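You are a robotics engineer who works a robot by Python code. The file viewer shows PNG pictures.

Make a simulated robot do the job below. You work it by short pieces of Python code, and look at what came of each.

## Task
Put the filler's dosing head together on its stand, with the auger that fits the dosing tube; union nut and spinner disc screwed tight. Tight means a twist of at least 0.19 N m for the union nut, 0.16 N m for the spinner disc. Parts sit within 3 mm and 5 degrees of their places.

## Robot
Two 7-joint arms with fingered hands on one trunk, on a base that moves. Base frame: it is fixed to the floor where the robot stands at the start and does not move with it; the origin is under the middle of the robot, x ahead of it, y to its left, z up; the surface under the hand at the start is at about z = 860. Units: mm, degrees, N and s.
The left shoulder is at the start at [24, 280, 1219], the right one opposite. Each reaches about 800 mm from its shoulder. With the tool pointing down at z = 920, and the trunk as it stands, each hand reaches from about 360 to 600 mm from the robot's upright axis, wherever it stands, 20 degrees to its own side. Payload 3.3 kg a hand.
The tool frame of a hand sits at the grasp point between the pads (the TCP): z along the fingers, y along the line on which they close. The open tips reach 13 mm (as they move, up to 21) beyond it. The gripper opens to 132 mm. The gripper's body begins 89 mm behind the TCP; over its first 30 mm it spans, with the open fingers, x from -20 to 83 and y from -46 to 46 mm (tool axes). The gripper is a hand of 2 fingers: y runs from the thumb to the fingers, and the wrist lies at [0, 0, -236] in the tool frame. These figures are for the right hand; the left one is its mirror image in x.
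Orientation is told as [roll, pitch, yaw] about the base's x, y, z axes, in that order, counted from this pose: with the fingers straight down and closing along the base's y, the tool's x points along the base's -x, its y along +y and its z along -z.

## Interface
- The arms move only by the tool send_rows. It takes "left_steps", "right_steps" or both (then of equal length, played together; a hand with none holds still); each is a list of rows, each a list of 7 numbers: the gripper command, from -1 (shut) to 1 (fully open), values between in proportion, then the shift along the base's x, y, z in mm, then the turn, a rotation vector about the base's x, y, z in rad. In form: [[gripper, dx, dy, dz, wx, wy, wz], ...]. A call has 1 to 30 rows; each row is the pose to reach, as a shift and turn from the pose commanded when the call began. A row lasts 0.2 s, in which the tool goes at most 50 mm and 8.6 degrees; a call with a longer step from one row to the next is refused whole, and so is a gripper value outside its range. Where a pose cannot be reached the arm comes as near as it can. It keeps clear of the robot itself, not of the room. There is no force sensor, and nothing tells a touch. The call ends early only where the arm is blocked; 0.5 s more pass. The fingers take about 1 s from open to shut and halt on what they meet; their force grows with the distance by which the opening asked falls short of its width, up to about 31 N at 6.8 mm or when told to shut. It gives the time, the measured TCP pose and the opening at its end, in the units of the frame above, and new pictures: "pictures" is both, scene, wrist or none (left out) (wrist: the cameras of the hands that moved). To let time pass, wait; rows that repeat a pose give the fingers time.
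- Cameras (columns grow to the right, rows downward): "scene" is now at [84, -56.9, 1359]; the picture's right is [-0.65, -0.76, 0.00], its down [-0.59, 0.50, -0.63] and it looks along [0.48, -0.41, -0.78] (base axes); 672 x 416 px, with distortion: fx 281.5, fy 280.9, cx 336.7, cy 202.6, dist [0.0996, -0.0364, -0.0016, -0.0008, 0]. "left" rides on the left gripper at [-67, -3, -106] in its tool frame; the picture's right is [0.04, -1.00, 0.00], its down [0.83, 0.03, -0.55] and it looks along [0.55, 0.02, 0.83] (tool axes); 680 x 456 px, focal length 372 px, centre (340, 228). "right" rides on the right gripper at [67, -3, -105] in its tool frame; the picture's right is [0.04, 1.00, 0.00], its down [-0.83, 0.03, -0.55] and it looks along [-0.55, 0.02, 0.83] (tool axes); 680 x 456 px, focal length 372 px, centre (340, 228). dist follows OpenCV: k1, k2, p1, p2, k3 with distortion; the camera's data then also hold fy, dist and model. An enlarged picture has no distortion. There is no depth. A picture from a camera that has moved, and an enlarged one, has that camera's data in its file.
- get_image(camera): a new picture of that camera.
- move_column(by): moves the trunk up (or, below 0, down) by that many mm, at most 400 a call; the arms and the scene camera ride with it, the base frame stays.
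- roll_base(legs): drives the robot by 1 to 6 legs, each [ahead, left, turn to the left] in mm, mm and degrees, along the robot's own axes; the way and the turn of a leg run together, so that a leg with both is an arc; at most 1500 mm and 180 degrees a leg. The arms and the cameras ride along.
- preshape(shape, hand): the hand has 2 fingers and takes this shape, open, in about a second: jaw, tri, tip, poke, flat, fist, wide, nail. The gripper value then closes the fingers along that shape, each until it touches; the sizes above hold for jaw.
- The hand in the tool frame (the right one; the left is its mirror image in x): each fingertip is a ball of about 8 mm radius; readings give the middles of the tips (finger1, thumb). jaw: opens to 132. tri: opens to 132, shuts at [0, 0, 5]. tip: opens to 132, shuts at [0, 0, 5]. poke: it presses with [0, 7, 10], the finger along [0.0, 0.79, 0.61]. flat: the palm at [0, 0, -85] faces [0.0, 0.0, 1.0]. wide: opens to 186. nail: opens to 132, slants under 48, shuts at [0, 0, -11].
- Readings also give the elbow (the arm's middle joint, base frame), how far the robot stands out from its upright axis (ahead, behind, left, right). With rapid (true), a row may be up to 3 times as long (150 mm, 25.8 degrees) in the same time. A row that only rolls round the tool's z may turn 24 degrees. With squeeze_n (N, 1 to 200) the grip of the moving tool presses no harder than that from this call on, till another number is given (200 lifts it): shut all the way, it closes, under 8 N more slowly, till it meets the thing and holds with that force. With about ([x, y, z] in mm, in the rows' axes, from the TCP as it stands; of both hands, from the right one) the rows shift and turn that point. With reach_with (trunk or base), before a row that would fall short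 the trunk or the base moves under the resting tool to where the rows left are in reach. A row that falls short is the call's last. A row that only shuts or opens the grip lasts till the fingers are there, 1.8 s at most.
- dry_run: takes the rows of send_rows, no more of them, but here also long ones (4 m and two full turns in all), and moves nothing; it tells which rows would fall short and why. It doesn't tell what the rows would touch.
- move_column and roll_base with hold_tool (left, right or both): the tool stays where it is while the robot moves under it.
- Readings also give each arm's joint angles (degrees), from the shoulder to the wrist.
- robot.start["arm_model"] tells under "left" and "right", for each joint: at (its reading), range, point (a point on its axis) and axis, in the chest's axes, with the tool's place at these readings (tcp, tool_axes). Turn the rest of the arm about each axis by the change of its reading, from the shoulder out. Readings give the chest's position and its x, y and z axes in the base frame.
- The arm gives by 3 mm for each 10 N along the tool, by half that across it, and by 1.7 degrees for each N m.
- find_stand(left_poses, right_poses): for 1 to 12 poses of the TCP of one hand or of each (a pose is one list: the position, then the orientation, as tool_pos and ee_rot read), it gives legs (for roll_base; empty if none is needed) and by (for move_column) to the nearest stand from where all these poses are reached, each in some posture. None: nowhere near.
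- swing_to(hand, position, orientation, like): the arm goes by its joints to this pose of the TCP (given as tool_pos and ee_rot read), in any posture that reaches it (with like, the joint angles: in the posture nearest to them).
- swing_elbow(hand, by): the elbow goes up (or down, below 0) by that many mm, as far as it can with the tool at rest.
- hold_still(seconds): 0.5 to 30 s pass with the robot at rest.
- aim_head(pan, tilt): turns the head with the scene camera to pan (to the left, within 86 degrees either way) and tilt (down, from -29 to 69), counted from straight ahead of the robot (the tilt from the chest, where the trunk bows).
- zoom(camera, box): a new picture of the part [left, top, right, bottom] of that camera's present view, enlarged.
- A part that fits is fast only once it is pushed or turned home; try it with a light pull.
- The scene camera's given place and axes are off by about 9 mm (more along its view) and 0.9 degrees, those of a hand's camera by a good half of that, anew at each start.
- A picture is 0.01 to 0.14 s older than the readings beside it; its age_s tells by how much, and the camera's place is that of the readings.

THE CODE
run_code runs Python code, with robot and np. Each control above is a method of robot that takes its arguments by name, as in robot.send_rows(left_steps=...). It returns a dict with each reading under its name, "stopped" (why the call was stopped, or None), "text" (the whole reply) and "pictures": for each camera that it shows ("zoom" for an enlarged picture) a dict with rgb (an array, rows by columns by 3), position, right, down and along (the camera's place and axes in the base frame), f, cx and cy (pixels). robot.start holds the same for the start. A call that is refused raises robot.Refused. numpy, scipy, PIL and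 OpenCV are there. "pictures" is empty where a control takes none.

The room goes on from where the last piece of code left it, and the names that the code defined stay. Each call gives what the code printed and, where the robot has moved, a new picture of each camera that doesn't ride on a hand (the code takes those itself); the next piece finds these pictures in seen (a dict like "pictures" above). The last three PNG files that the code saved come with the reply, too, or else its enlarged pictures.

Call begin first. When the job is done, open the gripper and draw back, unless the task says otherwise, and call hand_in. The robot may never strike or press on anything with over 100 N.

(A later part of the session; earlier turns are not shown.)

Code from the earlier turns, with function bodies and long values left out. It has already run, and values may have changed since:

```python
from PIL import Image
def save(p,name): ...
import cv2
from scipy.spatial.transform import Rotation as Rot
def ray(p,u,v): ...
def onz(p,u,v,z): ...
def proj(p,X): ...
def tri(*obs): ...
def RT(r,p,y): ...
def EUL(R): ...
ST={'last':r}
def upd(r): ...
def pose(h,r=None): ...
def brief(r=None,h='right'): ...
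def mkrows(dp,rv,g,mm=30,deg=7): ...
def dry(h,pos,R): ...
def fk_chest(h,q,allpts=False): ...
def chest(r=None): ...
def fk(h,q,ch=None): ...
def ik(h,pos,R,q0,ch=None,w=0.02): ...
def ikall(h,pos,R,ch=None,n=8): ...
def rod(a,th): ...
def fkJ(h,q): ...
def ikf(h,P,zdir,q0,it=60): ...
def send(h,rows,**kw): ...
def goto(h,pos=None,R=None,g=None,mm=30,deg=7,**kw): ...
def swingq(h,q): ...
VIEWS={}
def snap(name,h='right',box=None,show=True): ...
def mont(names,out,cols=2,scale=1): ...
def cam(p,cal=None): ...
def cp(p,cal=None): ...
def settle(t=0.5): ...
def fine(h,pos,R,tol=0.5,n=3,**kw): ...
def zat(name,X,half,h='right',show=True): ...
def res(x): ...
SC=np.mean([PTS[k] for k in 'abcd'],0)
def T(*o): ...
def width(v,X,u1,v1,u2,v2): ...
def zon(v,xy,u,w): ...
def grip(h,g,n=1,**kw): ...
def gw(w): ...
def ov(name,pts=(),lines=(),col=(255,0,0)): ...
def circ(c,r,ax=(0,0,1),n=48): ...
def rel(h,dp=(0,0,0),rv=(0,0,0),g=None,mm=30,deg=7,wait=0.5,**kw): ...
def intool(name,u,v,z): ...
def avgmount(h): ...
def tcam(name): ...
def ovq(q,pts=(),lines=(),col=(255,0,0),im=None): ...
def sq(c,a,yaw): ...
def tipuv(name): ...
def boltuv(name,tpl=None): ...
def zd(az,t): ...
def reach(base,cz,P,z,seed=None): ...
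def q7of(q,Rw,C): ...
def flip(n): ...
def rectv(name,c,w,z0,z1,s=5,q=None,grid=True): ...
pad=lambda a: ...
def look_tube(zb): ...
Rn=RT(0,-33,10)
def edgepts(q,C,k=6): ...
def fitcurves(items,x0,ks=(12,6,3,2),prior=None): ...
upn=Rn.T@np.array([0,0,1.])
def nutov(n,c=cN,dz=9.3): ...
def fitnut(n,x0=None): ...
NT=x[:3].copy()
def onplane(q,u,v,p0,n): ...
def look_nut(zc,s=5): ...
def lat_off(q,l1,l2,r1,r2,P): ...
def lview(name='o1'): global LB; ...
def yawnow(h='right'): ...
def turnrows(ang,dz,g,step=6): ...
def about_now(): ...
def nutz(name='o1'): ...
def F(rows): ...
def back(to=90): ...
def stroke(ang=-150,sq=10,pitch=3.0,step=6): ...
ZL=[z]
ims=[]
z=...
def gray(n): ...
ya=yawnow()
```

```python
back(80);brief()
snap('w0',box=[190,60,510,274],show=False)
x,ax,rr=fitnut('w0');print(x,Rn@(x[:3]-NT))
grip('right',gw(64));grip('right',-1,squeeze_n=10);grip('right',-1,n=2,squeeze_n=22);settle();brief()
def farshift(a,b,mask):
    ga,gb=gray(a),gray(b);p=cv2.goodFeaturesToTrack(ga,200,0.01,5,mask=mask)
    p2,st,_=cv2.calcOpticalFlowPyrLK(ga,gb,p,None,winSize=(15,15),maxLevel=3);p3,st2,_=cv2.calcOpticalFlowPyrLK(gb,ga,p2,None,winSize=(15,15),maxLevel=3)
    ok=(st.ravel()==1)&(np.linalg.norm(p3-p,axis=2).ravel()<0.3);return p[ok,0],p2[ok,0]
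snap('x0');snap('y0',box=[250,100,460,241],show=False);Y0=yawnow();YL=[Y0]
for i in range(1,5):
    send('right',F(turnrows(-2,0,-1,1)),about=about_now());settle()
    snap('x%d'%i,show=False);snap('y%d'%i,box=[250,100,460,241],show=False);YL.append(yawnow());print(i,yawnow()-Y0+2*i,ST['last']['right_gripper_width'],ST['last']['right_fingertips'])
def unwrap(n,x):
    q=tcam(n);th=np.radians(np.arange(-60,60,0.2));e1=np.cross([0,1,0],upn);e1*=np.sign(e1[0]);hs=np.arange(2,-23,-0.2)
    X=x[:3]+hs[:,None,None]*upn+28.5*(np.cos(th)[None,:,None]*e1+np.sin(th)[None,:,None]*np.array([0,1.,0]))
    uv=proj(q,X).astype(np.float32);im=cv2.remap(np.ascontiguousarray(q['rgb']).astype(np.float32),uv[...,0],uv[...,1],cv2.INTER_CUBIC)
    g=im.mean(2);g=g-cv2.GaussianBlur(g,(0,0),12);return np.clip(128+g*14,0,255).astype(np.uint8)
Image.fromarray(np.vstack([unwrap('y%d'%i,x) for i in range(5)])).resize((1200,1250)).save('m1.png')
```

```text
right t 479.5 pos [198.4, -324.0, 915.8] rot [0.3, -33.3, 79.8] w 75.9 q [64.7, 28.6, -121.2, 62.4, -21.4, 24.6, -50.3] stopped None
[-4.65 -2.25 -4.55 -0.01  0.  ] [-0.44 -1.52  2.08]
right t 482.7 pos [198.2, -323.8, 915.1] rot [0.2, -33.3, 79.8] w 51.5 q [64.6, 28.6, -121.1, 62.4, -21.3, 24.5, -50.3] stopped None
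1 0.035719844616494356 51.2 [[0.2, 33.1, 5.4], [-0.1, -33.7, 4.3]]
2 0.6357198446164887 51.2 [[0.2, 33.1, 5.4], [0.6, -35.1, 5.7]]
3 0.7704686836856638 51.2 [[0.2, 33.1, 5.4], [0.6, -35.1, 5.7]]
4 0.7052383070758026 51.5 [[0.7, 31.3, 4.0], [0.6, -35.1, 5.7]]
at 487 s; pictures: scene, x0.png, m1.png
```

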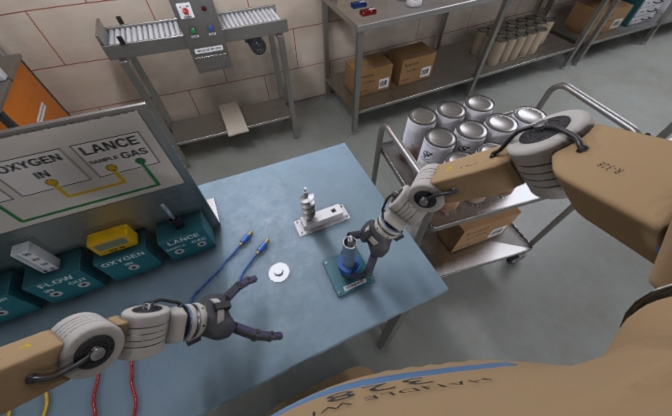

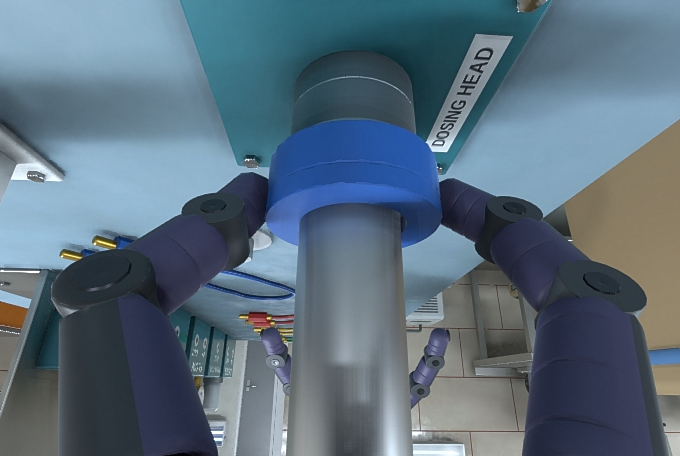

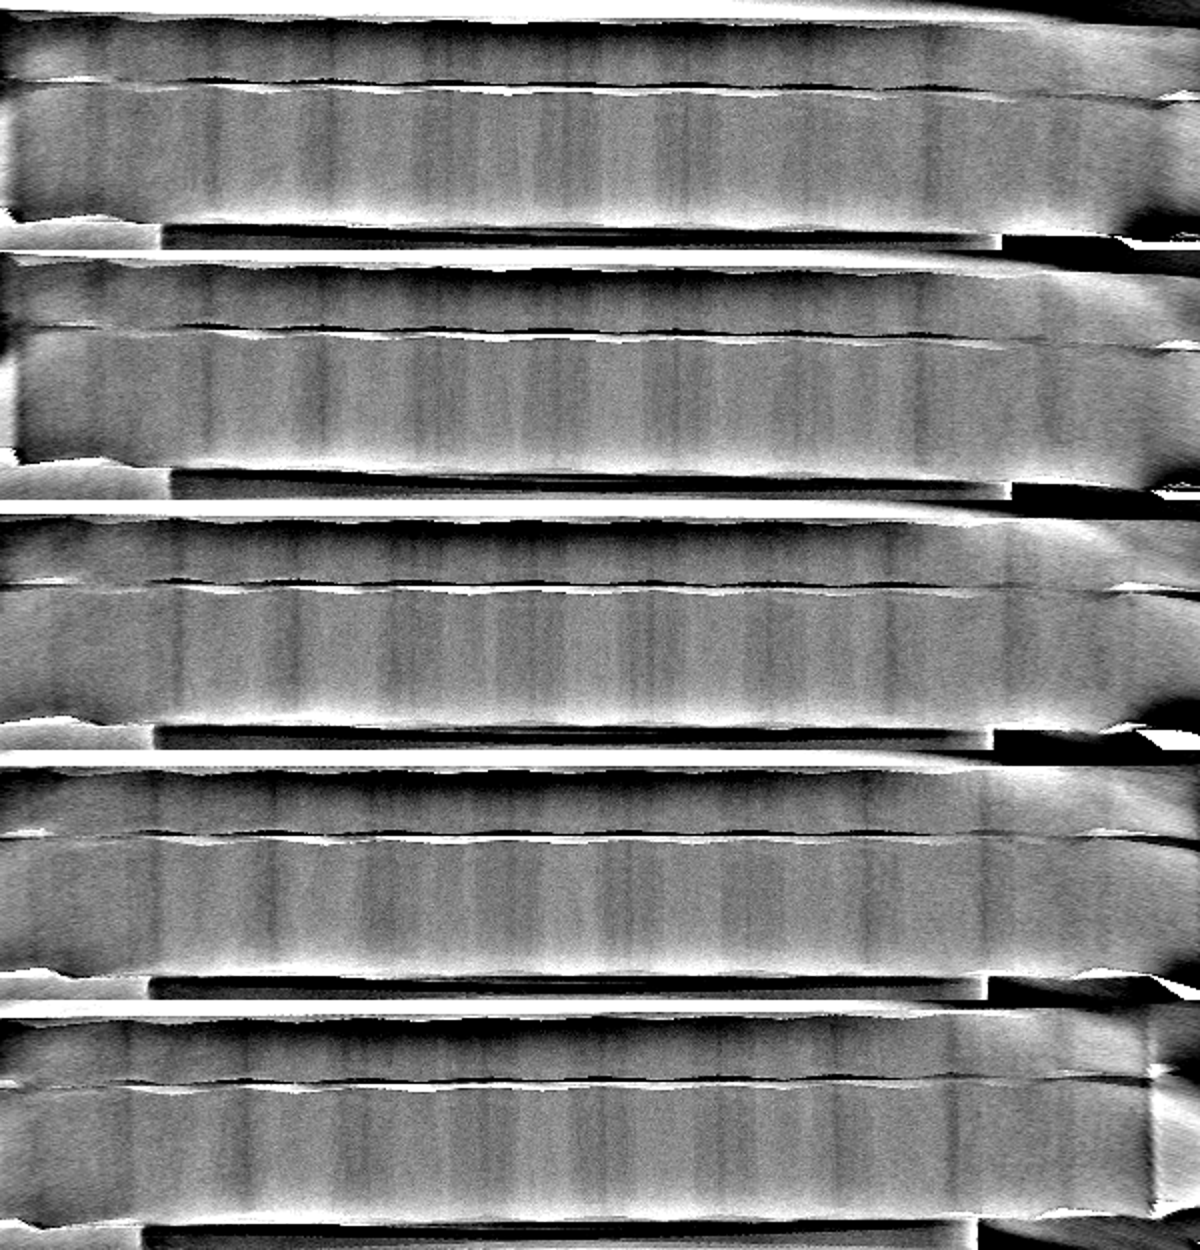

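```python
def farrot(a,b,boxes):
    mask=np.zeros((456,680),np.uint8)
    for x0_,y0_,x1_,y1_ in boxes: mask[y0_:y1_,x0_:x1_]=255
    p,p2=farshift(a,b,mask);qa=tcam(a);qb=tcam(b)
    A=np.array([ray(qa,*u)[1] for u in p]);B=np.array([ray(qb,*u)[1] for u in p2]);w=np.ones(len(A))
    for it in range(6):
        Rr,_=Rot.align_vectors(A,B,weights=w);e_=np.linalg.norm(Rr.apply(B)-A,axis=1);w=1/(1+(e_/0.0007)**2)
    rv=VIEWS[a]['tool'][1]@np.degrees(Rr.as_rotvec());return rv.round(2),len(A),round(np.median(e_)*372,2)
BX=[(455,275,530,450),(415,400,520,455),(218,345,262,455)]
for i in range(1,5): print(i,farrot('x%d'%(i-1),'x%d'%i,BX))
grip('right',gw(62));settle();snap('x5',show=False);print('release',farrot('x4','x5',BX),yawnow()-Y0+8)
snap('y5',box=[250,100,460,241],show=False)
lview();print(nutz()[0])
```

```text
1 (array([-0.12, -0.07, -1.57]), 43, np.float64(0.56))
2 (array([-0.01,  0.02, -1.17]), 66, np.float64(0.49))
3 (array([ 0.04, -0.15, -1.5 ]), 63, np.float64(0.79))
4 (array([-0.03, -0.13, -1.64]), 105, np.float64(0.87))
release (array([ 0.09,  0.16, -1.16]), 145, np.float64(0.47)) -0.3295313163143305
894.25
at 489 s; pictures: scene, 754_zoom.png, 755_zoom.png
```

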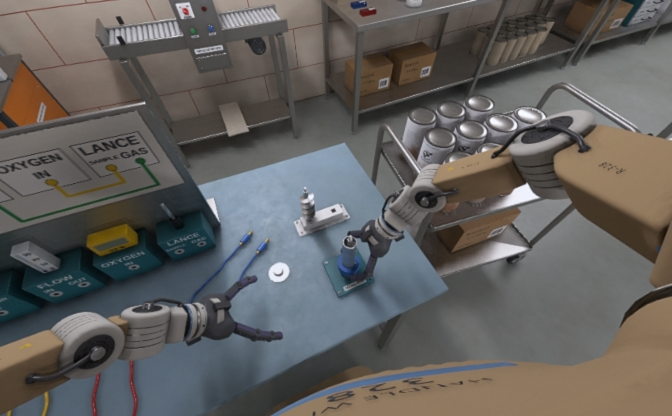

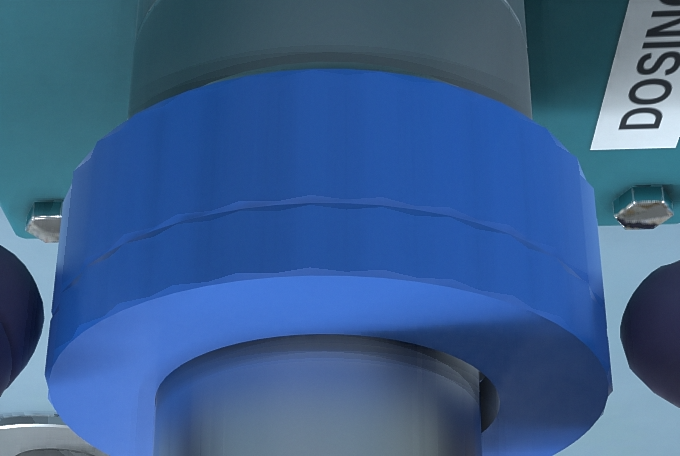

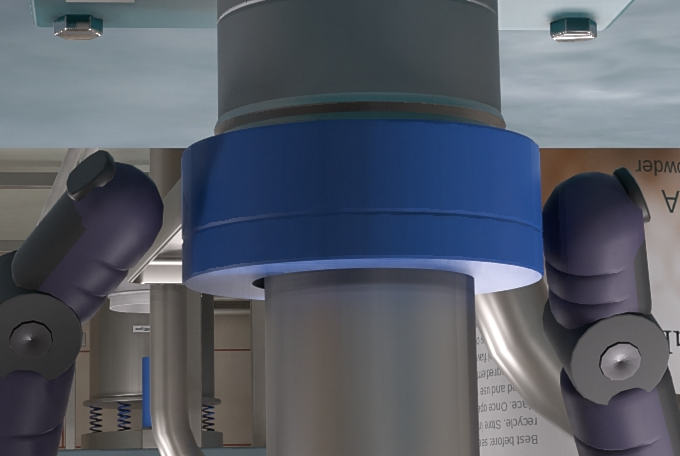

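```python
grip('right',gw(76));z_=pose('right')[1][:,2];bk=-np.r_[z_[:2],0]/np.linalg.norm(z_[:2])
rel('right',bk*15+[0,0,15],mm=8,wait=0);rel('right',(0,0,170),mm=20);brief()
zat('k3',(199,-323,965),115,h='left',show=False);im,e=rectv('k3',SC,45,870,1065,s=4);Image.fromarray(im).save('m2.png')
goto('left',(225,-60,1050),RT(0,45,85),mm=25);goto('left',(230,60,1150),RT(0,45,85),mm=25);brief(h='left')
goto('right',(230,-300,1130),RT(0,0,20),g=gw(50),deg=8);brief()
print(dry('right',(306.6,-171.8,880),RT(0,0,-12)))
goto('right',(300,-175,1100),RT(0,0,-12));goto('right',(300,-172,935),RT(0,0,-12));settle(1);brief()
DC=np.array([306.6,-171.8,879.]);zat('p0',DC-[0,0,8],70)
```

```text
right t 493.4 pos [193.1, -339.9, 1101.6] rot [-0.2, -33.2, 72.2] w 75.8 q [89.6, 50.8, -114.3, 103.4, -38.3, 12.7, -32.9] stopped None
left t 497.4 pos [230.4, 61.1, 1145.7] rot [0.0, 45.2, 85.1] w 131.9 q [77.1, 69.4, -98.5, 121.5, -36.1, 10.0, -32.3] stopped None
right t 500.1 pos [230.6, -298.8, 1129.6] rot [0.1, 0.1, 19.9] w 49.9 q [99.8, 13.1, -113.2, 88.0, -69.3, 10.2, 41.1] stopped None
right hand would fall short: row 5, 6, 7 (row 5: the arm would meet the robot's body; short by 37.0 mm and 4.0 degrees; the last pose is in reach with the trunk moved by -600.0 mm; with reach_with the robot looks for a place from which the rows are in reach)
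right fingertips at the last pose, as now bent (base frame): [[313.0, -141.0, 876.0], [300.0, -205.0, 877.0]]
!! time_s: 502.3
left_tool_pos: [230.7, 62.8, 1145.8]
left_ee_rot: [0.0, 45.2, 85.1]
left_gripper_width: 131.9
left_shape: jaw
left_fingertips: [[0.2, 73.8, 4.7], [-0.4, -75.0, 5.0]]
left_joint angles: [77.1, 69.0, -99.6, 121.3, -35.3, 9.5, -32.6]
left_elbow: [139.3, 438.5, 1432.1]
right_tool_pos: [290.6, -187.0, 1104.9]
right_ee_rot: [0.0, 0.1, -8.8]
right_gripper_width: 49.9
right_shape: jaw
right_fingertips: [[-0.6, 33.4, 5.4], [1.2, -32.9, 4.3]]
right_joint angles: [91.1, -16.6, -114.8, 43.8, -72.5, 18.6, 58.0]
right_elbow: [110.9, -286.4, 1455.7]
right hand out of reach, approached as far as the arm can: row 5 (row 5: the arm would meet the robot's body; short by 15.0 mm and 3.0 degrees)
right joints allow a turn about the tool's z of: [40.0, -70.0]
trunk travel left (down, up): [-744.0, 17.0]
robot x, y, heading: [-129.5, -52.2, -13.7]
stands out: [490.0, 307.0, 611.0, 342.0]
chest position: [-124.4, -51.1, 1462.3]
chest axes: [[0.9708, -0.2397, -0.0035], [0.2397, 0.9708, -0.0019], [0.0038, 0.001, 1.0]]
head pan, tilt: [-22.1, 52.0]
!! time_s: 503.8
left_tool_pos: [230.7, 63.0, 1145.8]
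left_ee_rot: [0.0, 45.2, 85.1]
left_gripper_width: 131.9
left_shape: jaw
left_fingertips: [[0.2, 73.8, 4.7], [-0.4, -75.0, 5.0]]
left_joint angles: [77.1, 69.1, -99.6, 121.3, -35.3, 9.6, -32.6]
left_elbow: [139.3, 438.5, 1432.1]
right_tool_pos: [292.0, -187.1, 1094.9]
right_ee_rot: [0.1, 0.1, -8.7]
right_gripper_width: 49.9
right_shape: jaw
right_fingertips: [[-0.6, 33.4, 5.4], [1.2, -32.9, 4.3]]
right_joint angles: [89.8, -17.2, -115.7, 42.5, -71.7, 18.5, 57.6]
right_elbow: [109.9, -288.4, 1447.4]
right hand out of reach, approached as far as the arm can: row 1 (row 1: the arm would meet the robot's body; short by 18.0 mm and 0.0 degrees)
right joints allow a turn about the tool's z of: [20.0, -50.0]
trunk travel left (down, up): [-744.0, 17.0]
robot x, y, heading: [-129.5, -52.3, -13.7]
stands out: [490.0, 307.0, 611.0, 342.0]
chest position: [-124.5, -50.8, 1462.3]
chest axes: [[0.9708, -0.2397, -0.0035], [0.2397, 0.9708, -0.002], [0.0038, 0.0011, 1.0]]
head pan, tilt: [-22.0, 52.0]
right t 504.8 pos [292.7, -187.2, 1095.0] rot [0.1, 0.1, -8.7] w 49.9 q [89.9, -17.3, -115.8, 42.1, -71.7, 18.8, 57.4] stopped None
at 505 s; pictures: scene, m2.png, p0.png
```

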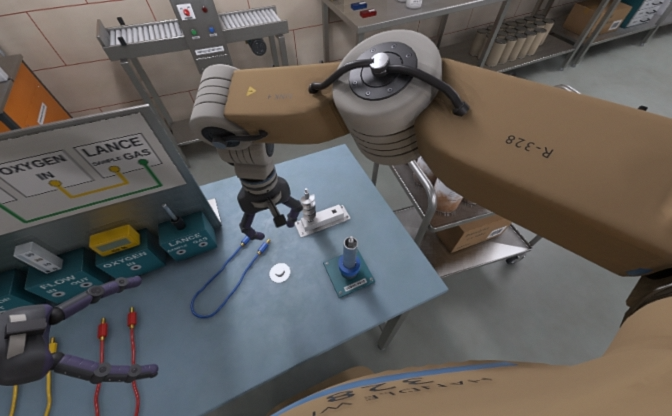

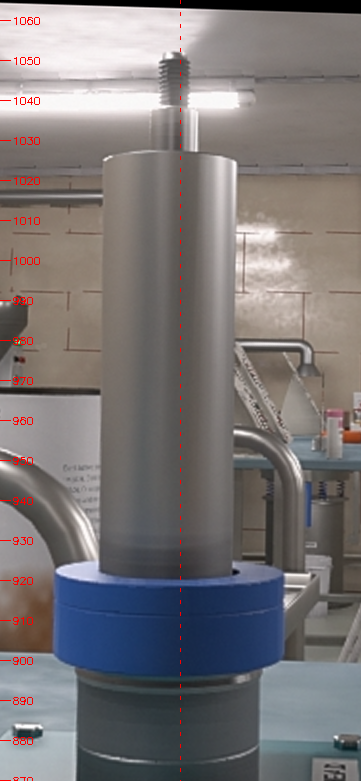

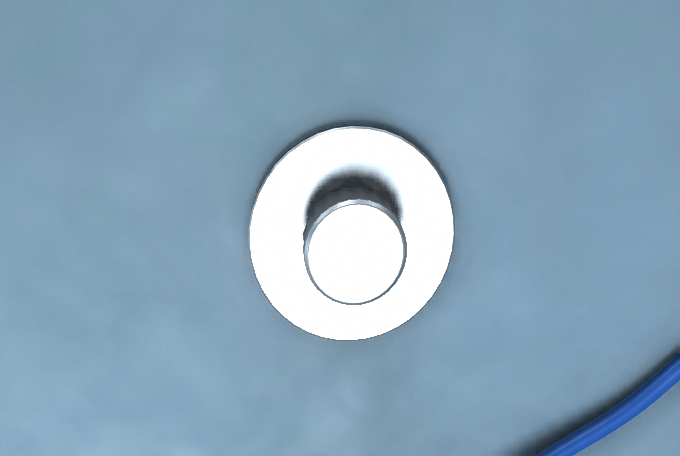

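```python
goto('right',(270,-230,1180),RT(0,0,-12));brief()
r=upd(robot.roll_base(legs=[[0,0,25]]));print(r['robot x, y, heading'],r['stopped'])
r=upd(robot.move_column(by=-85));brief();print(r['chest position'])
upd(robot.aim_head(pan=-35,tilt=52))
t=dry('right',(306.6,-171.8,880),RT(0,0,-12));print(t)
if 'every row' in t:
    goto('right',(300,-172,1080),RT(0,0,-12));goto('right',(300,-172,935),RT(0,0,-12));settle(1);brief()
    zat('p1',DC-[0,0,8],70)
```

```text
right t 506.1 pos [267.4, -227.6, 1179.6] rot [-0.2, -0.1, -12.0] w 49.9 q [104.5, -2.5, -111.9, 71.7, -73.0, 20.4, 72.8] stopped None
[-130.1, -50.6, 11.5] None
right t 509.5 pos [305.0, -42.0, 1093.7] rot [-0.1, -0.1, 13.2] w 49.9 q [98.2, -1.4, -99.8, 67.2, -83.8, 11.0, 66.8] stopped None
[-125.3, -48.5, 1379.9]
every row is in reach
right fingertips at the last pose, as now bent (base frame): [[314.0, -138.0, 875.0], [300.0, -202.0, 876.0]]
right t 515.3 pos [298.1, -169.5, 933.7] rot [0.1, 0.0, -12.0] w 49.9 q [85.4, 18.5, -119.6, 84.2, -58.3, -1.7, 89.9] stopped None
at 515 s; pictures: scene, p1.png
```

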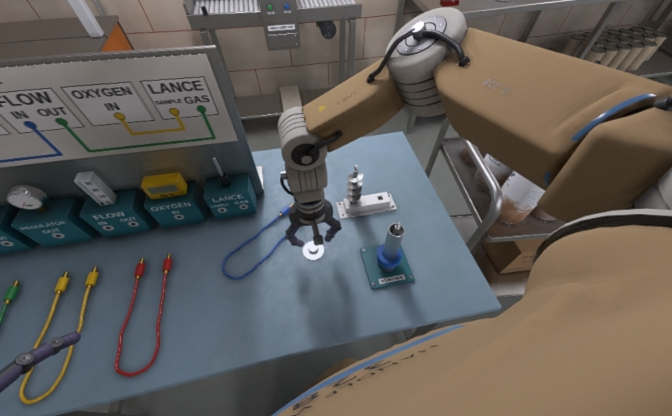

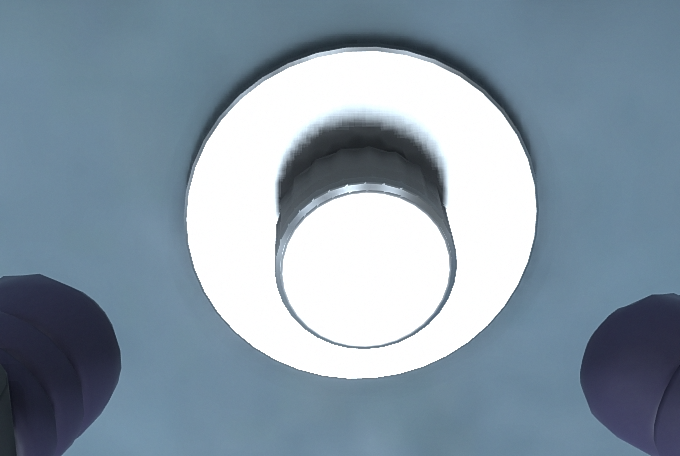

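```python
print(T(('p1',366,269),('p0',356,253)))
k0=T(('p1',366,269),('p0',356,253))[0]
vs=[v for v in ['p1','p0','d2','d3','d6','c2'] if (lambda uv:20<uv[0]<660 and 20<uv[1]<436)(proj(cp(v),k0))];print(vs)
items=[]
for v in ['p1','p0','d2']:
    items+=[(cp(v),lambda x:circ(x[:3],x[3])),(cp(v),lambda x:circ([x[0],x[1],x[4]],x[5]))]
x,rr=fitcurves(items,np.r_[k0,11,863,25],ks=(8,4,3,2));print(x,rr);DX=x.copy()
mont([ov(v,[x[:3]],[circ(x[:3],x[3]),circ([x[0],x[1],x[4]],x[5])]) for v in ['p1','d2']],'m1.png')
a=VIEWS['l1']['rgb'][70:160,450:590];Image.fromarray(cv2.resize(a[::-1,::-1],None,fx=5,fy=5,interpolation=cv2.INTER_CUBIC)).save('m2.png')
```

```text
(array([ 312.47, -168.54,  874.43]), [0.3, 0.3])
['p1', 'p0', 'd2', 'd3', 'd6', 'c2']
[ 312.08 -168.81  876.61   12.64  859.47   27.98] 0.5140861596577524
at 515 s; pictures: m1.png, m2.png
```

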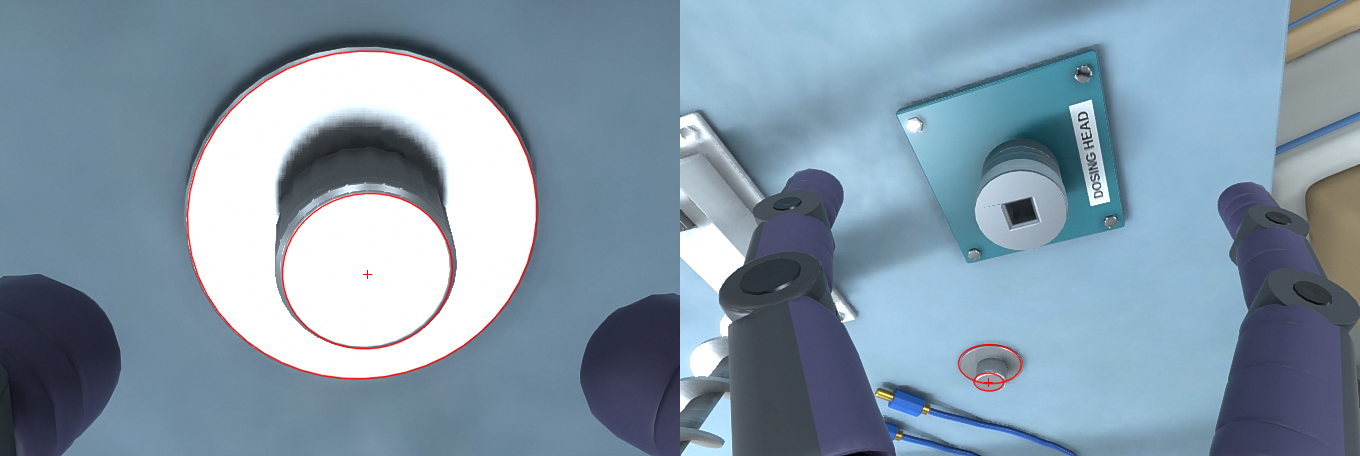

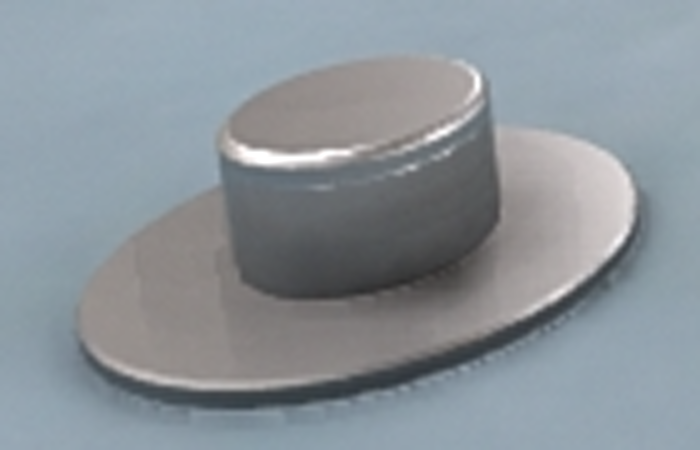

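```python
goto('right',(311,-169,910),RT(0,0,60),deg=8);settle(1);zat('p2',DX[:3]-[0,0,8],80,show=False)
goto('right',(311,-169,910),RT(0,0,168),deg=8);settle(1);zat('p3',DX[:3]-[0,0,8],80,show=False);brief()
items=[]
for v in ['p1','p2','p3']:
    items+=[(cp(v),lambda x:circ(x[:3],x[3])),(cp(v),lambda x:circ([x[0],x[1],x[4]],x[5]))]
x,rr=fitcurves(items,DX,ks=(20,12,8,4,3,2));print(x,rr);DX=x.copy()
mont([ov(v,[x[:3]],[circ(x[:3],x[3]),circ([x[0],x[1],x[4]],x[5])]) for v in ['p1','p2','p3']],'m1.png')
```

```text
right t 522.9 pos [311.0, -170.9, 908.2] rot [0.0, -0.1, 168.0] w 49.9 q [85.2, 14.0, -127.6, 76.9, -51.0, 3.4, -90.8] stopped None
[ 311.68 -168.66  877.41   12.51  860.14   28.16] 0.5361687051219088
at 523 s; pictures: scene, m1.png
```

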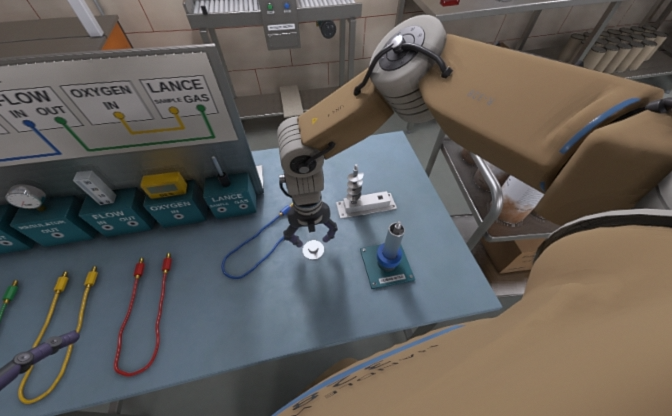

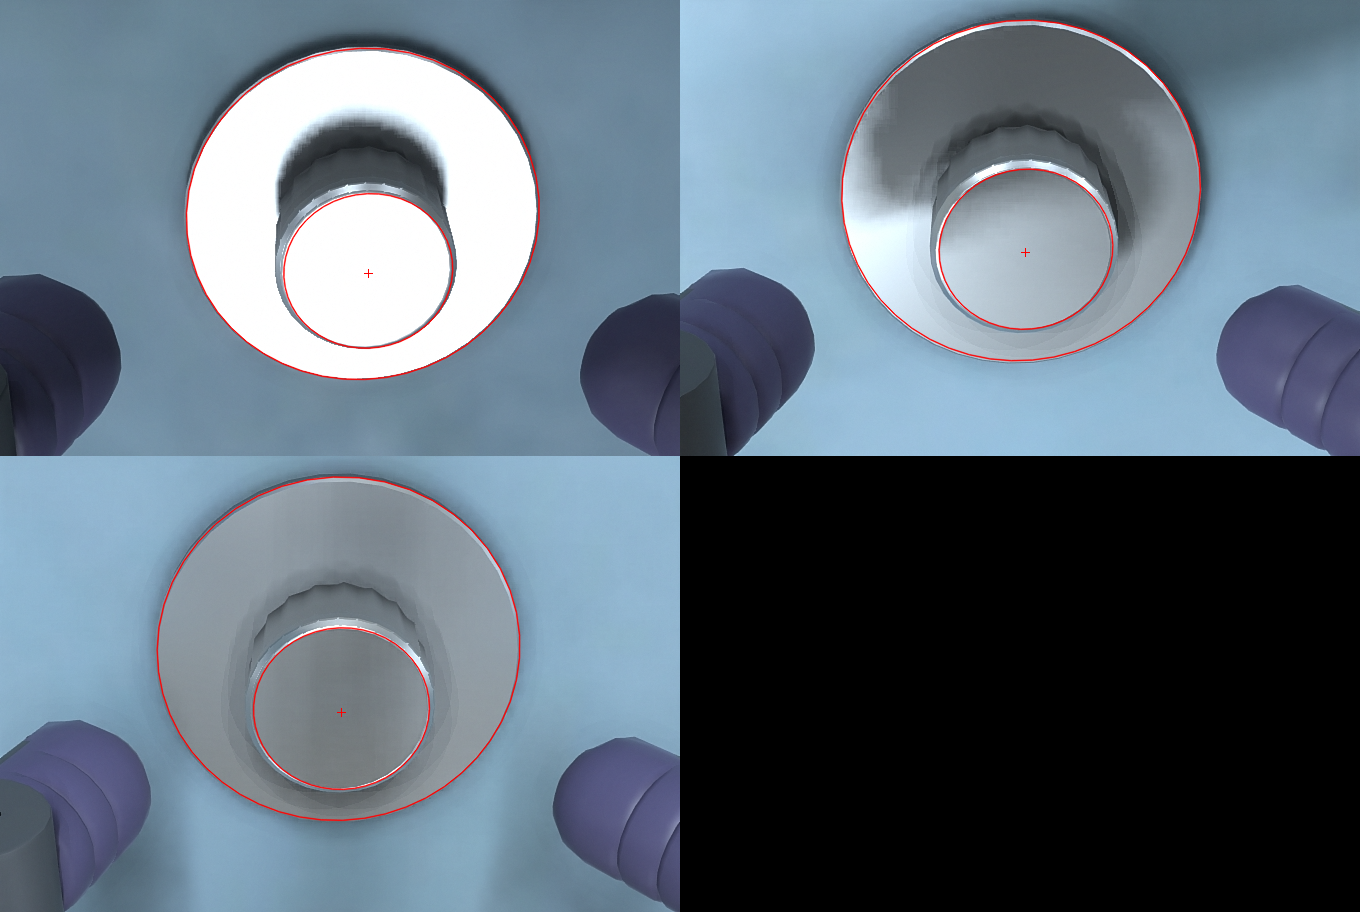

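```python
Rd=RT(0,0,168);cD=np.array([0,-1.0,5.])
tgt=np.r_[DX[:2],871]-Rd@cD
goto('right',tgt+[0,0,12],Rd,g=gw(44),mm=10);settle();goto('right',tgt+[0,0,3],Rd,mm=4);settle(1);brief()
def fitdisc(n,x0=None):
    q=tcam(n);ax=lambda x:np.array([x[3],x[4],1.])/np.linalg.norm([x[3],x[4],1.])
    x0=np.array([0,-1,1.,0,0]) if x0 is None else x0
    x,rr=fitcurves([(q,lambda x:circ(x[:3],12.5,ax=ax(x),n=96)),(q,lambda x:circ(x[:3]+17.2*ax(x),28.15,ax=ax(x),n=96))],x0,ks=(16,8,4,3,2))
    return x,ovq(q,[x[:3]],[circ(x[:3],12.5,ax=ax(x)),circ(x[:3]+17.2*ax(x),28.15,ax=ax(x))])
DB=[210,100,490,288]
snap('q0',box=DB,show=False);x,im=fitdisc('q0');print(x);Image.fromarray(im).save('m1.png')
```

```text
right t 526.1 pos [310.9, -167.8, 880.0] rot [0.0, -0.1, 168.0] w 43.4 q [80.9, 12.1, -128.9, 71.3, -48.3, 3.3, -92.9] stopped None
[ 0.81 -2.21  0.6   0.    0.  ]
at 526 s; pictures: scene, m1.png
```

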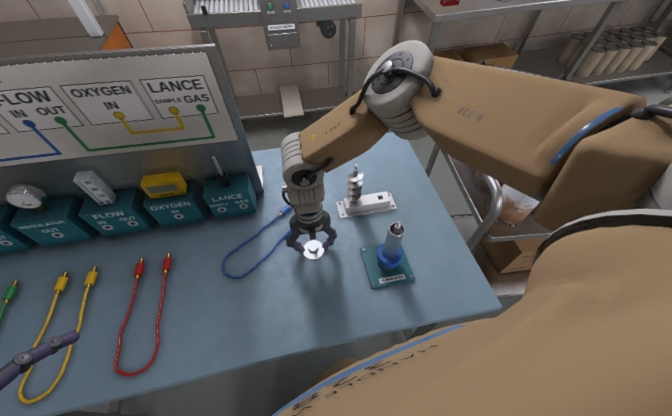

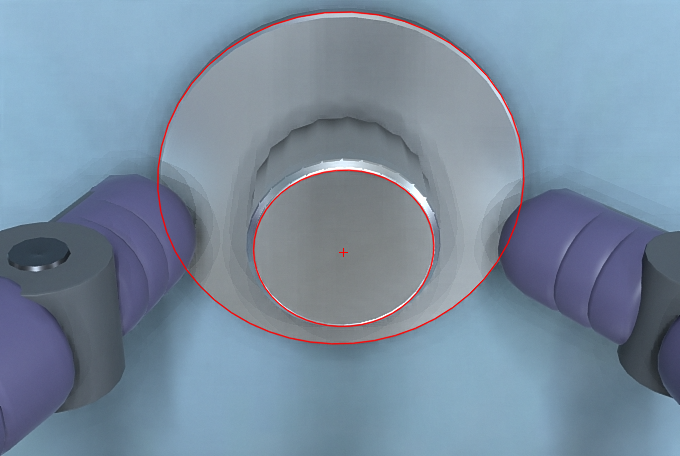

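```python
rel('right',Rd@np.array([0.8,-1.2,2.6]),mm=1.5)
snap('q0',box=DB,show=False);x,im=fitdisc('q0',x+[-.8,1.2,-2.6,0,0]);print(x)
grip('right',gw(34));grip('right',-1,squeeze_n=5);settle();brief()
grip('right',-1,n=3,squeeze_n=18);settle();brief();print(ST['last']['right_fingertips'])
snap('q1',box=DB,show=False);x,im1=fitdisc('q1',x);print(x)
rel('right',(0,0,30),mm=6);brief()
snap('q2',box=DB,show=False);x,im2=fitdisc('q2',x);print(x);DG=x.copy()
mont([im1,im2],'m1.png')
```

```text
[-0.22 -1.5  -2.44 -0.    0.  ]
right t 529.3 pos [310.7, -168.9, 877.0] rot [0.0, -0.1, 168.0] w 38.3 q [80.4, 11.6, -129.0, 70.1, -48.0, 3.7, -93.2] stopped None
right t 530.6 pos [310.7, -168.9, 877.0] rot [0.1, -0.1, 168.0] w 38.0 q [80.4, 11.6, -129.0, 70.1, -48.1, 3.7, -93.2] stopped None
[[-0.4, 26.2, 5.4], [0.1, -27.4, 4.4]]
[-0.22 -3.2  -2.43 -0.   -0.  ]
right t 532.7 pos [311.1, -167.1, 907.2] rot [0.0, -0.1, 168.0] w 38.0 q [84.9, 13.8, -127.2, 76.5, -51.2, 3.3, -91.0] stopped None
[-0.22 -3.16 -2.5   0.   -0.  ]
at 533 s; pictures: scene, m1.png
```

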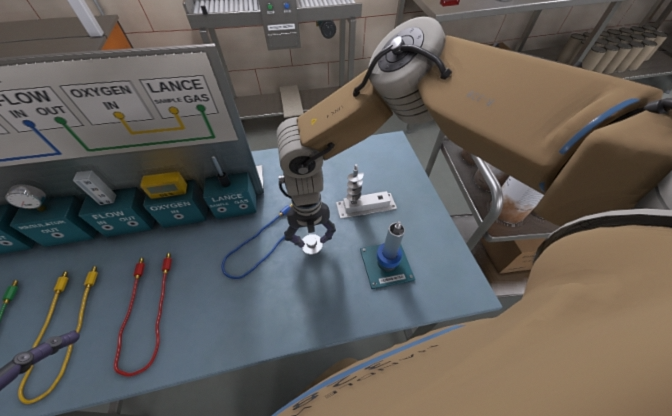

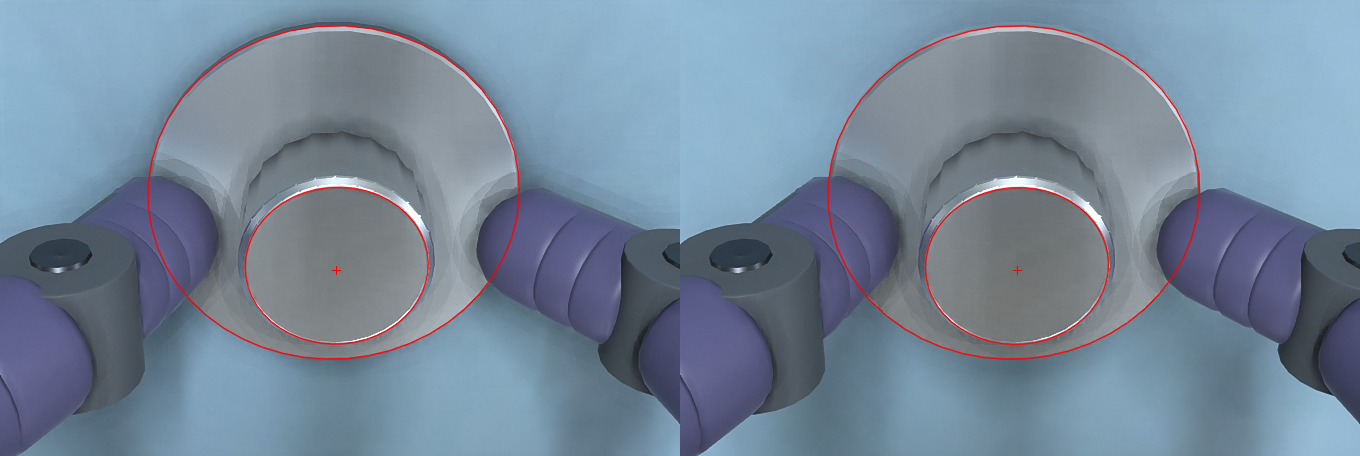

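```python
zat('q3',pose('right')[0],35,h='scene')
rel('right',(0,0,-24),mm=5,wait=0);rel('right',(0,0,-6),mm=1.5);brief()
grip('right',gw(46),n=2);settle()
rel('right',(0,0,15),mm=5)
grip('right',gw(34),n=2);settle();brief()
snap('q0',box=DB,show=False);x,im=fitdisc('q0',DG+[0,0,15,0,0]);print(x);Image.fromarray(im).save('m1.png')
```

```text
right t 535.9 pos [311.3, -167.8, 876.4] rot [0.1, -0.1, 168.0] w 38.1 q [80.3, 11.5, -128.7, 70.0, -48.4, 3.5, -93.3] stopped None
right t 540.7 pos [312.2, -167.0, 891.9] rot [0.0, -0.1, 168.0] w 33.5 q [82.5, 12.7, -127.8, 73.2, -49.8, 3.3, -92.3] stopped None
[-0.87 -3.71 13.21  0.    0.  ]
at 541 s; pictures: scene, q3.png, m1.png
```

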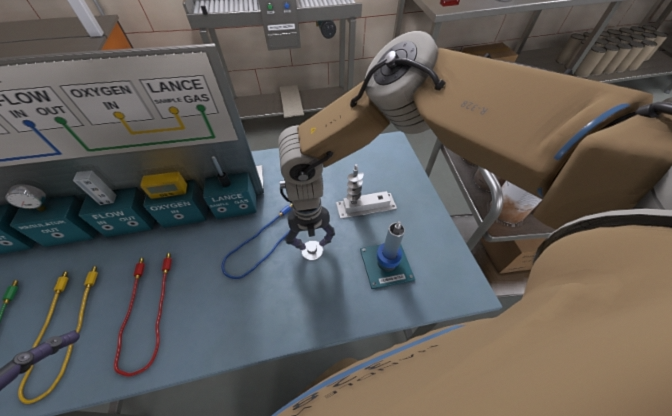

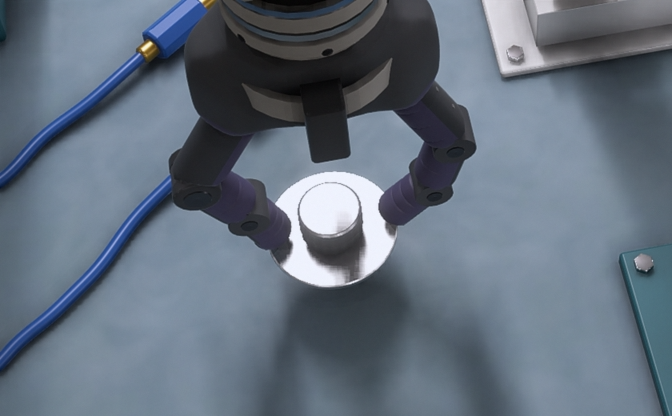

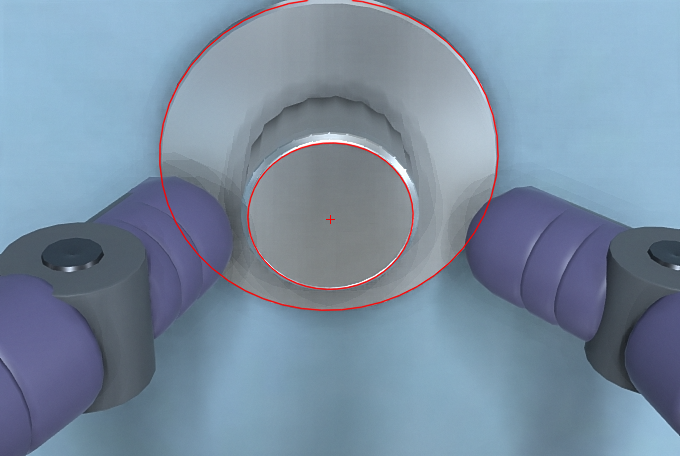

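```python
rel('right',Rd@np.array([-0.8,-2.7,3]),mm=2)
snap('q0',box=DB,show=False);x,im=fitdisc('q0',x+[.8,2.7,-3,0,0]);print(x)
rel('right',Rd@np.array([x[0],x[1]+1,x[2]-0.2]),mm=2)
snap('q0',box=DB,show=False);x,im=fitdisc('q0',np.array([0,-1,0.2,0,0]));print(x)
grip('right',-1,squeeze_n=5);settle();brief()
snap('q1',box=DB,show=False);x,im1=fitdisc('q1',x);print(x)
mont([im,im1],'m1.png')
```

```text
[-0.58 -1.81 10.07  0.    0.  ]
[ 0.6  -1.32  0.26 -0.    0.  ]
right t 545.7 pos [311.5, -165.3, 878.3] rot [0.0, -0.1, 168.0] w 23.8 q [80.5, 11.4, -128.3, 70.3, -48.8, 3.5, -93.0] stopped None
[ 0.54 -1.69 -0.16 -0.   -0.  ]
at 546 s; pictures: scene, m1.png
```

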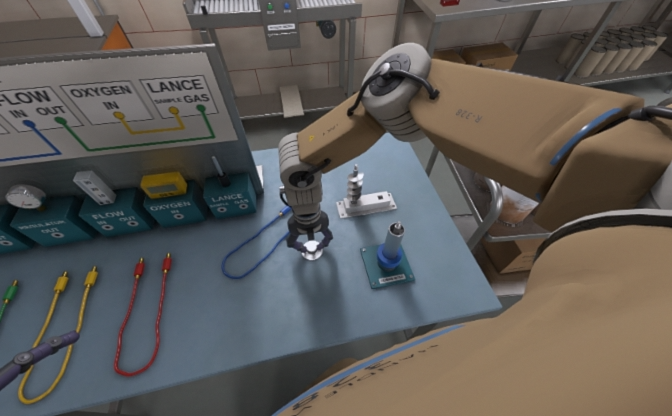

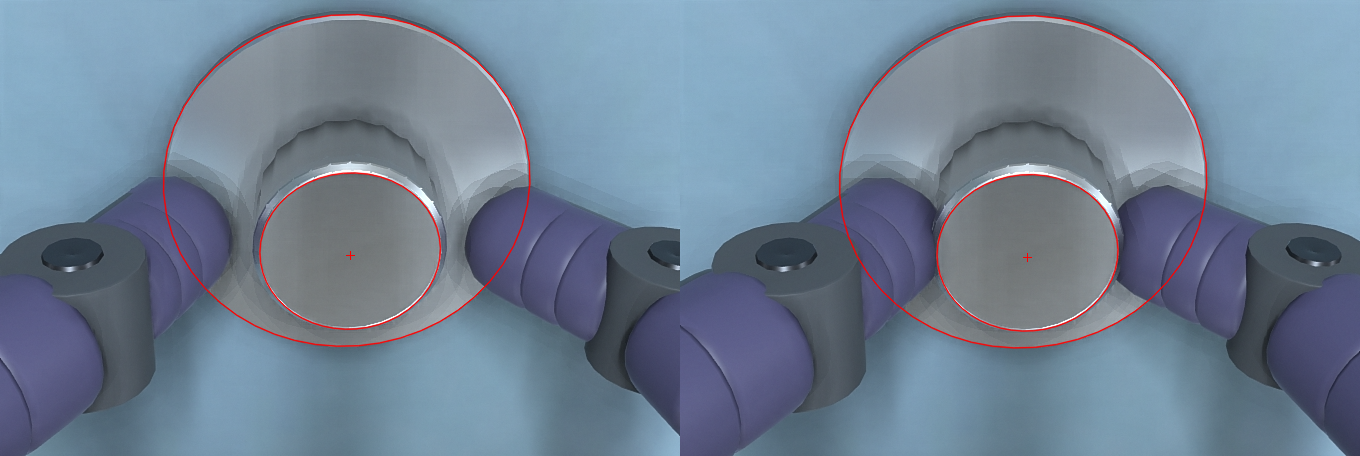

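```python
grip('right',-1,n=3,squeeze_n=16);settle();brief()
rel('right',(0,0,30),mm=6)
snap('q2',box=DB,show=False);x,im2=fitdisc('q2',x);print(x)
rel('right',(0,0,170),mm=25);brief()
r=upd(robot.move_column(by=60));brief()
goto('right',(300,-120,1150),None);brief()
r=upd(robot.roll_base(legs=[[0,0,-24]]));print(r['robot x, y, heading'],r['stopped'],r['chest position']);brief();brief(h='left')
upd(robot.aim_head(pan=-22,tilt=50))
snap('q2',box=DB,show=False);x,im3=fitdisc('q2',x);print(x);DG=x.copy()
mont([im2,im3],'m1.png')
```

```text
right t 546.9 pos [311.5, -165.3, 878.2] rot [0.0, -0.1, 168.0] w 22.2 q [80.5, 11.4, -128.3, 70.3, -48.8, 3.4, -93.0] stopped None
[ 0.72 -1.36 -0.63 -0.01 -0.01]
right t 551.2 pos [312.0, -164.7, 1076.7] rot [-0.3, 0.1, 168.0] w 22.3 q [106.7, 20.6, -116.7, 94.9, -67.8, 13.5, -83.2] stopped None
right t 552.5 pos [310.8, -164.9, 1137.4] rot [-0.3, 0.1, 168.0] w 22.3 q [99.5, 22.9, -103.4, 92.7, -79.6, 8.0, -87.0] stopped None
right t 553.4 pos [299.9, -118.7, 1151.8] rot [-0.2, 0.2, 168.0] w 22.3 q [103.3, 14.7, -106.5, 90.4, -76.6, 12.4, -81.1] stopped None
[-126.4, -47.9, -12.0] None [-124.1, -50.7, 1438.0]
right t 555.5 pos [236.7, -287.0, 1151.0] rot [-0.2, 0.1, 144.2] w 21.1 q [103.2, 14.6, -106.4, 90.4, -76.6, 12.3, -81.1] stopped None
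left t 555.5 pos [228.3, 72.3, 1120.8] rot [0.2, 45.3, 86.6] w 131.9 q [39.6, 64.8, -49.4, 120.0, -56.8, 6.7, -37.1] stopped None
[ 0.87 -1.25 -0.42 -0.02 -0.03]
at 557 s; pictures: scene, m1.png
```

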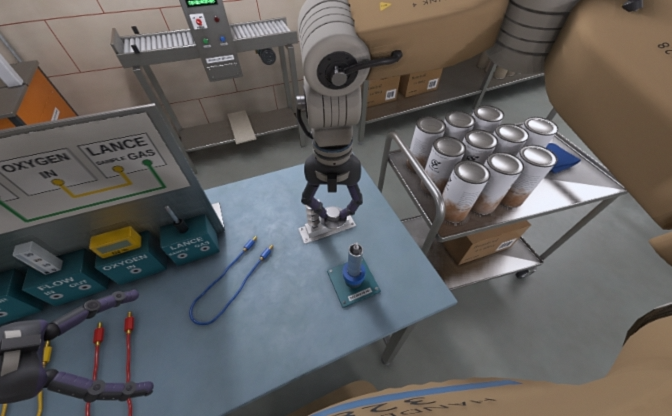

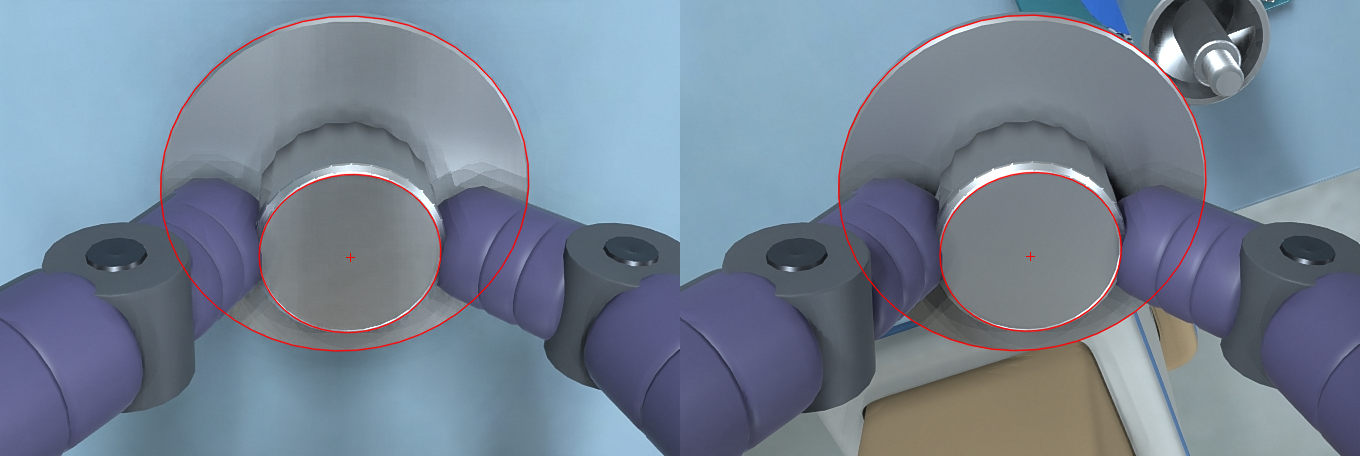

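```python
goto('left',(225,-120,1005),RT(0,45,85),mm=25);settle(1);brief(h='left')
Rd=RT(0,0,168)
goto('right',(199,-323,1110),Rd,mm=15);settle(1);brief()
zat('r0',(199,-323,1075),55,h='left',show=False)
snap('q2',box=DB,show=False);x,im3=fitdisc('q2',x);print(x);DG=x.copy()
snap('q4',box=[230,0,470,161],show=False)
mont([flip('r0'),VIEWS['q4']['rgb']],'m1.png')
```

```text
left t 559.9 pos [222.9, -123.1, 1003.2] rot [-0.2, 44.9, 84.8] w 131.9 q [39.9, 24.8, -64.2, 89.5, -48.9, -14.4, -50.0] stopped None
right t 562.8 pos [198.8, -320.9, 1110.6] rot [0.1, 0.1, 167.8] w 21.2 q [103.8, 21.6, -116.4, 103.1, -66.6, 7.7, -100.0] stopped None
[ 0.87 -1.29 -0.29 -0.02 -0.04]
at 563 s; pictures: scene, m1.png
```

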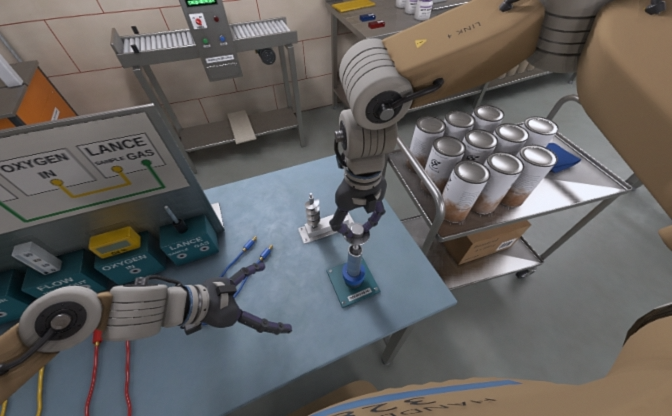

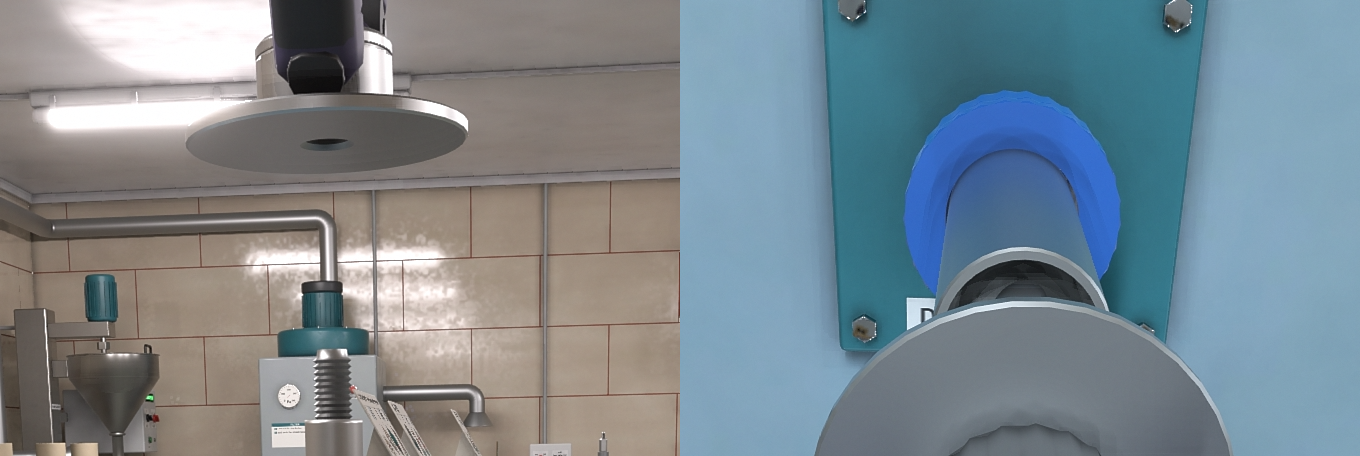

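```python
def discaxis(x): a=np.array([x[3],x[4],1.]);return a/np.linalg.norm(a)
def level(x):
    a=pose('right')[1]@discaxis(x);c_=np.cross(a,[0,0,-1.]);return np.degrees(c_/np.linalg.norm(c_)*np.arcsin(np.linalg.norm(c_)))
rv=level(DG);print(DG.round(3).tolist(),rv)
rel('right',(-24,5,-12),rv,mm=6,wait=1);brief()
snap('q2',box=DB,show=False);x,im3=fitdisc('q2',DG);print(x.round(3).tolist(),level(x));DG=x.copy()
snap('q4',box=[230,0,470,161],show=False);Image.fromarray(cv2.resize(VIEWS['q4']['rgb'],None,fx=1.5,fy=1.5,interpolation=cv2.INTER_CUBIC)).save('m1.png')
```

```text
[0.87, -1.29, -0.287, -0.024, -0.037] [-2.24 -0.81 -0.  ]
right t 565.2 pos [175.1, -316.8, 1099.2] rot [1.9, 1.4, 167.9] w 21.2 q [102.8, 21.4, -116.4, 110.3, -67.4, 2.1, -93.3] stopped None
[0.876, -1.298, -0.264, -0.027, -0.035] [-0.16 -0.13 -0.  ]
at 565 s; pictures: scene, m1.png
```

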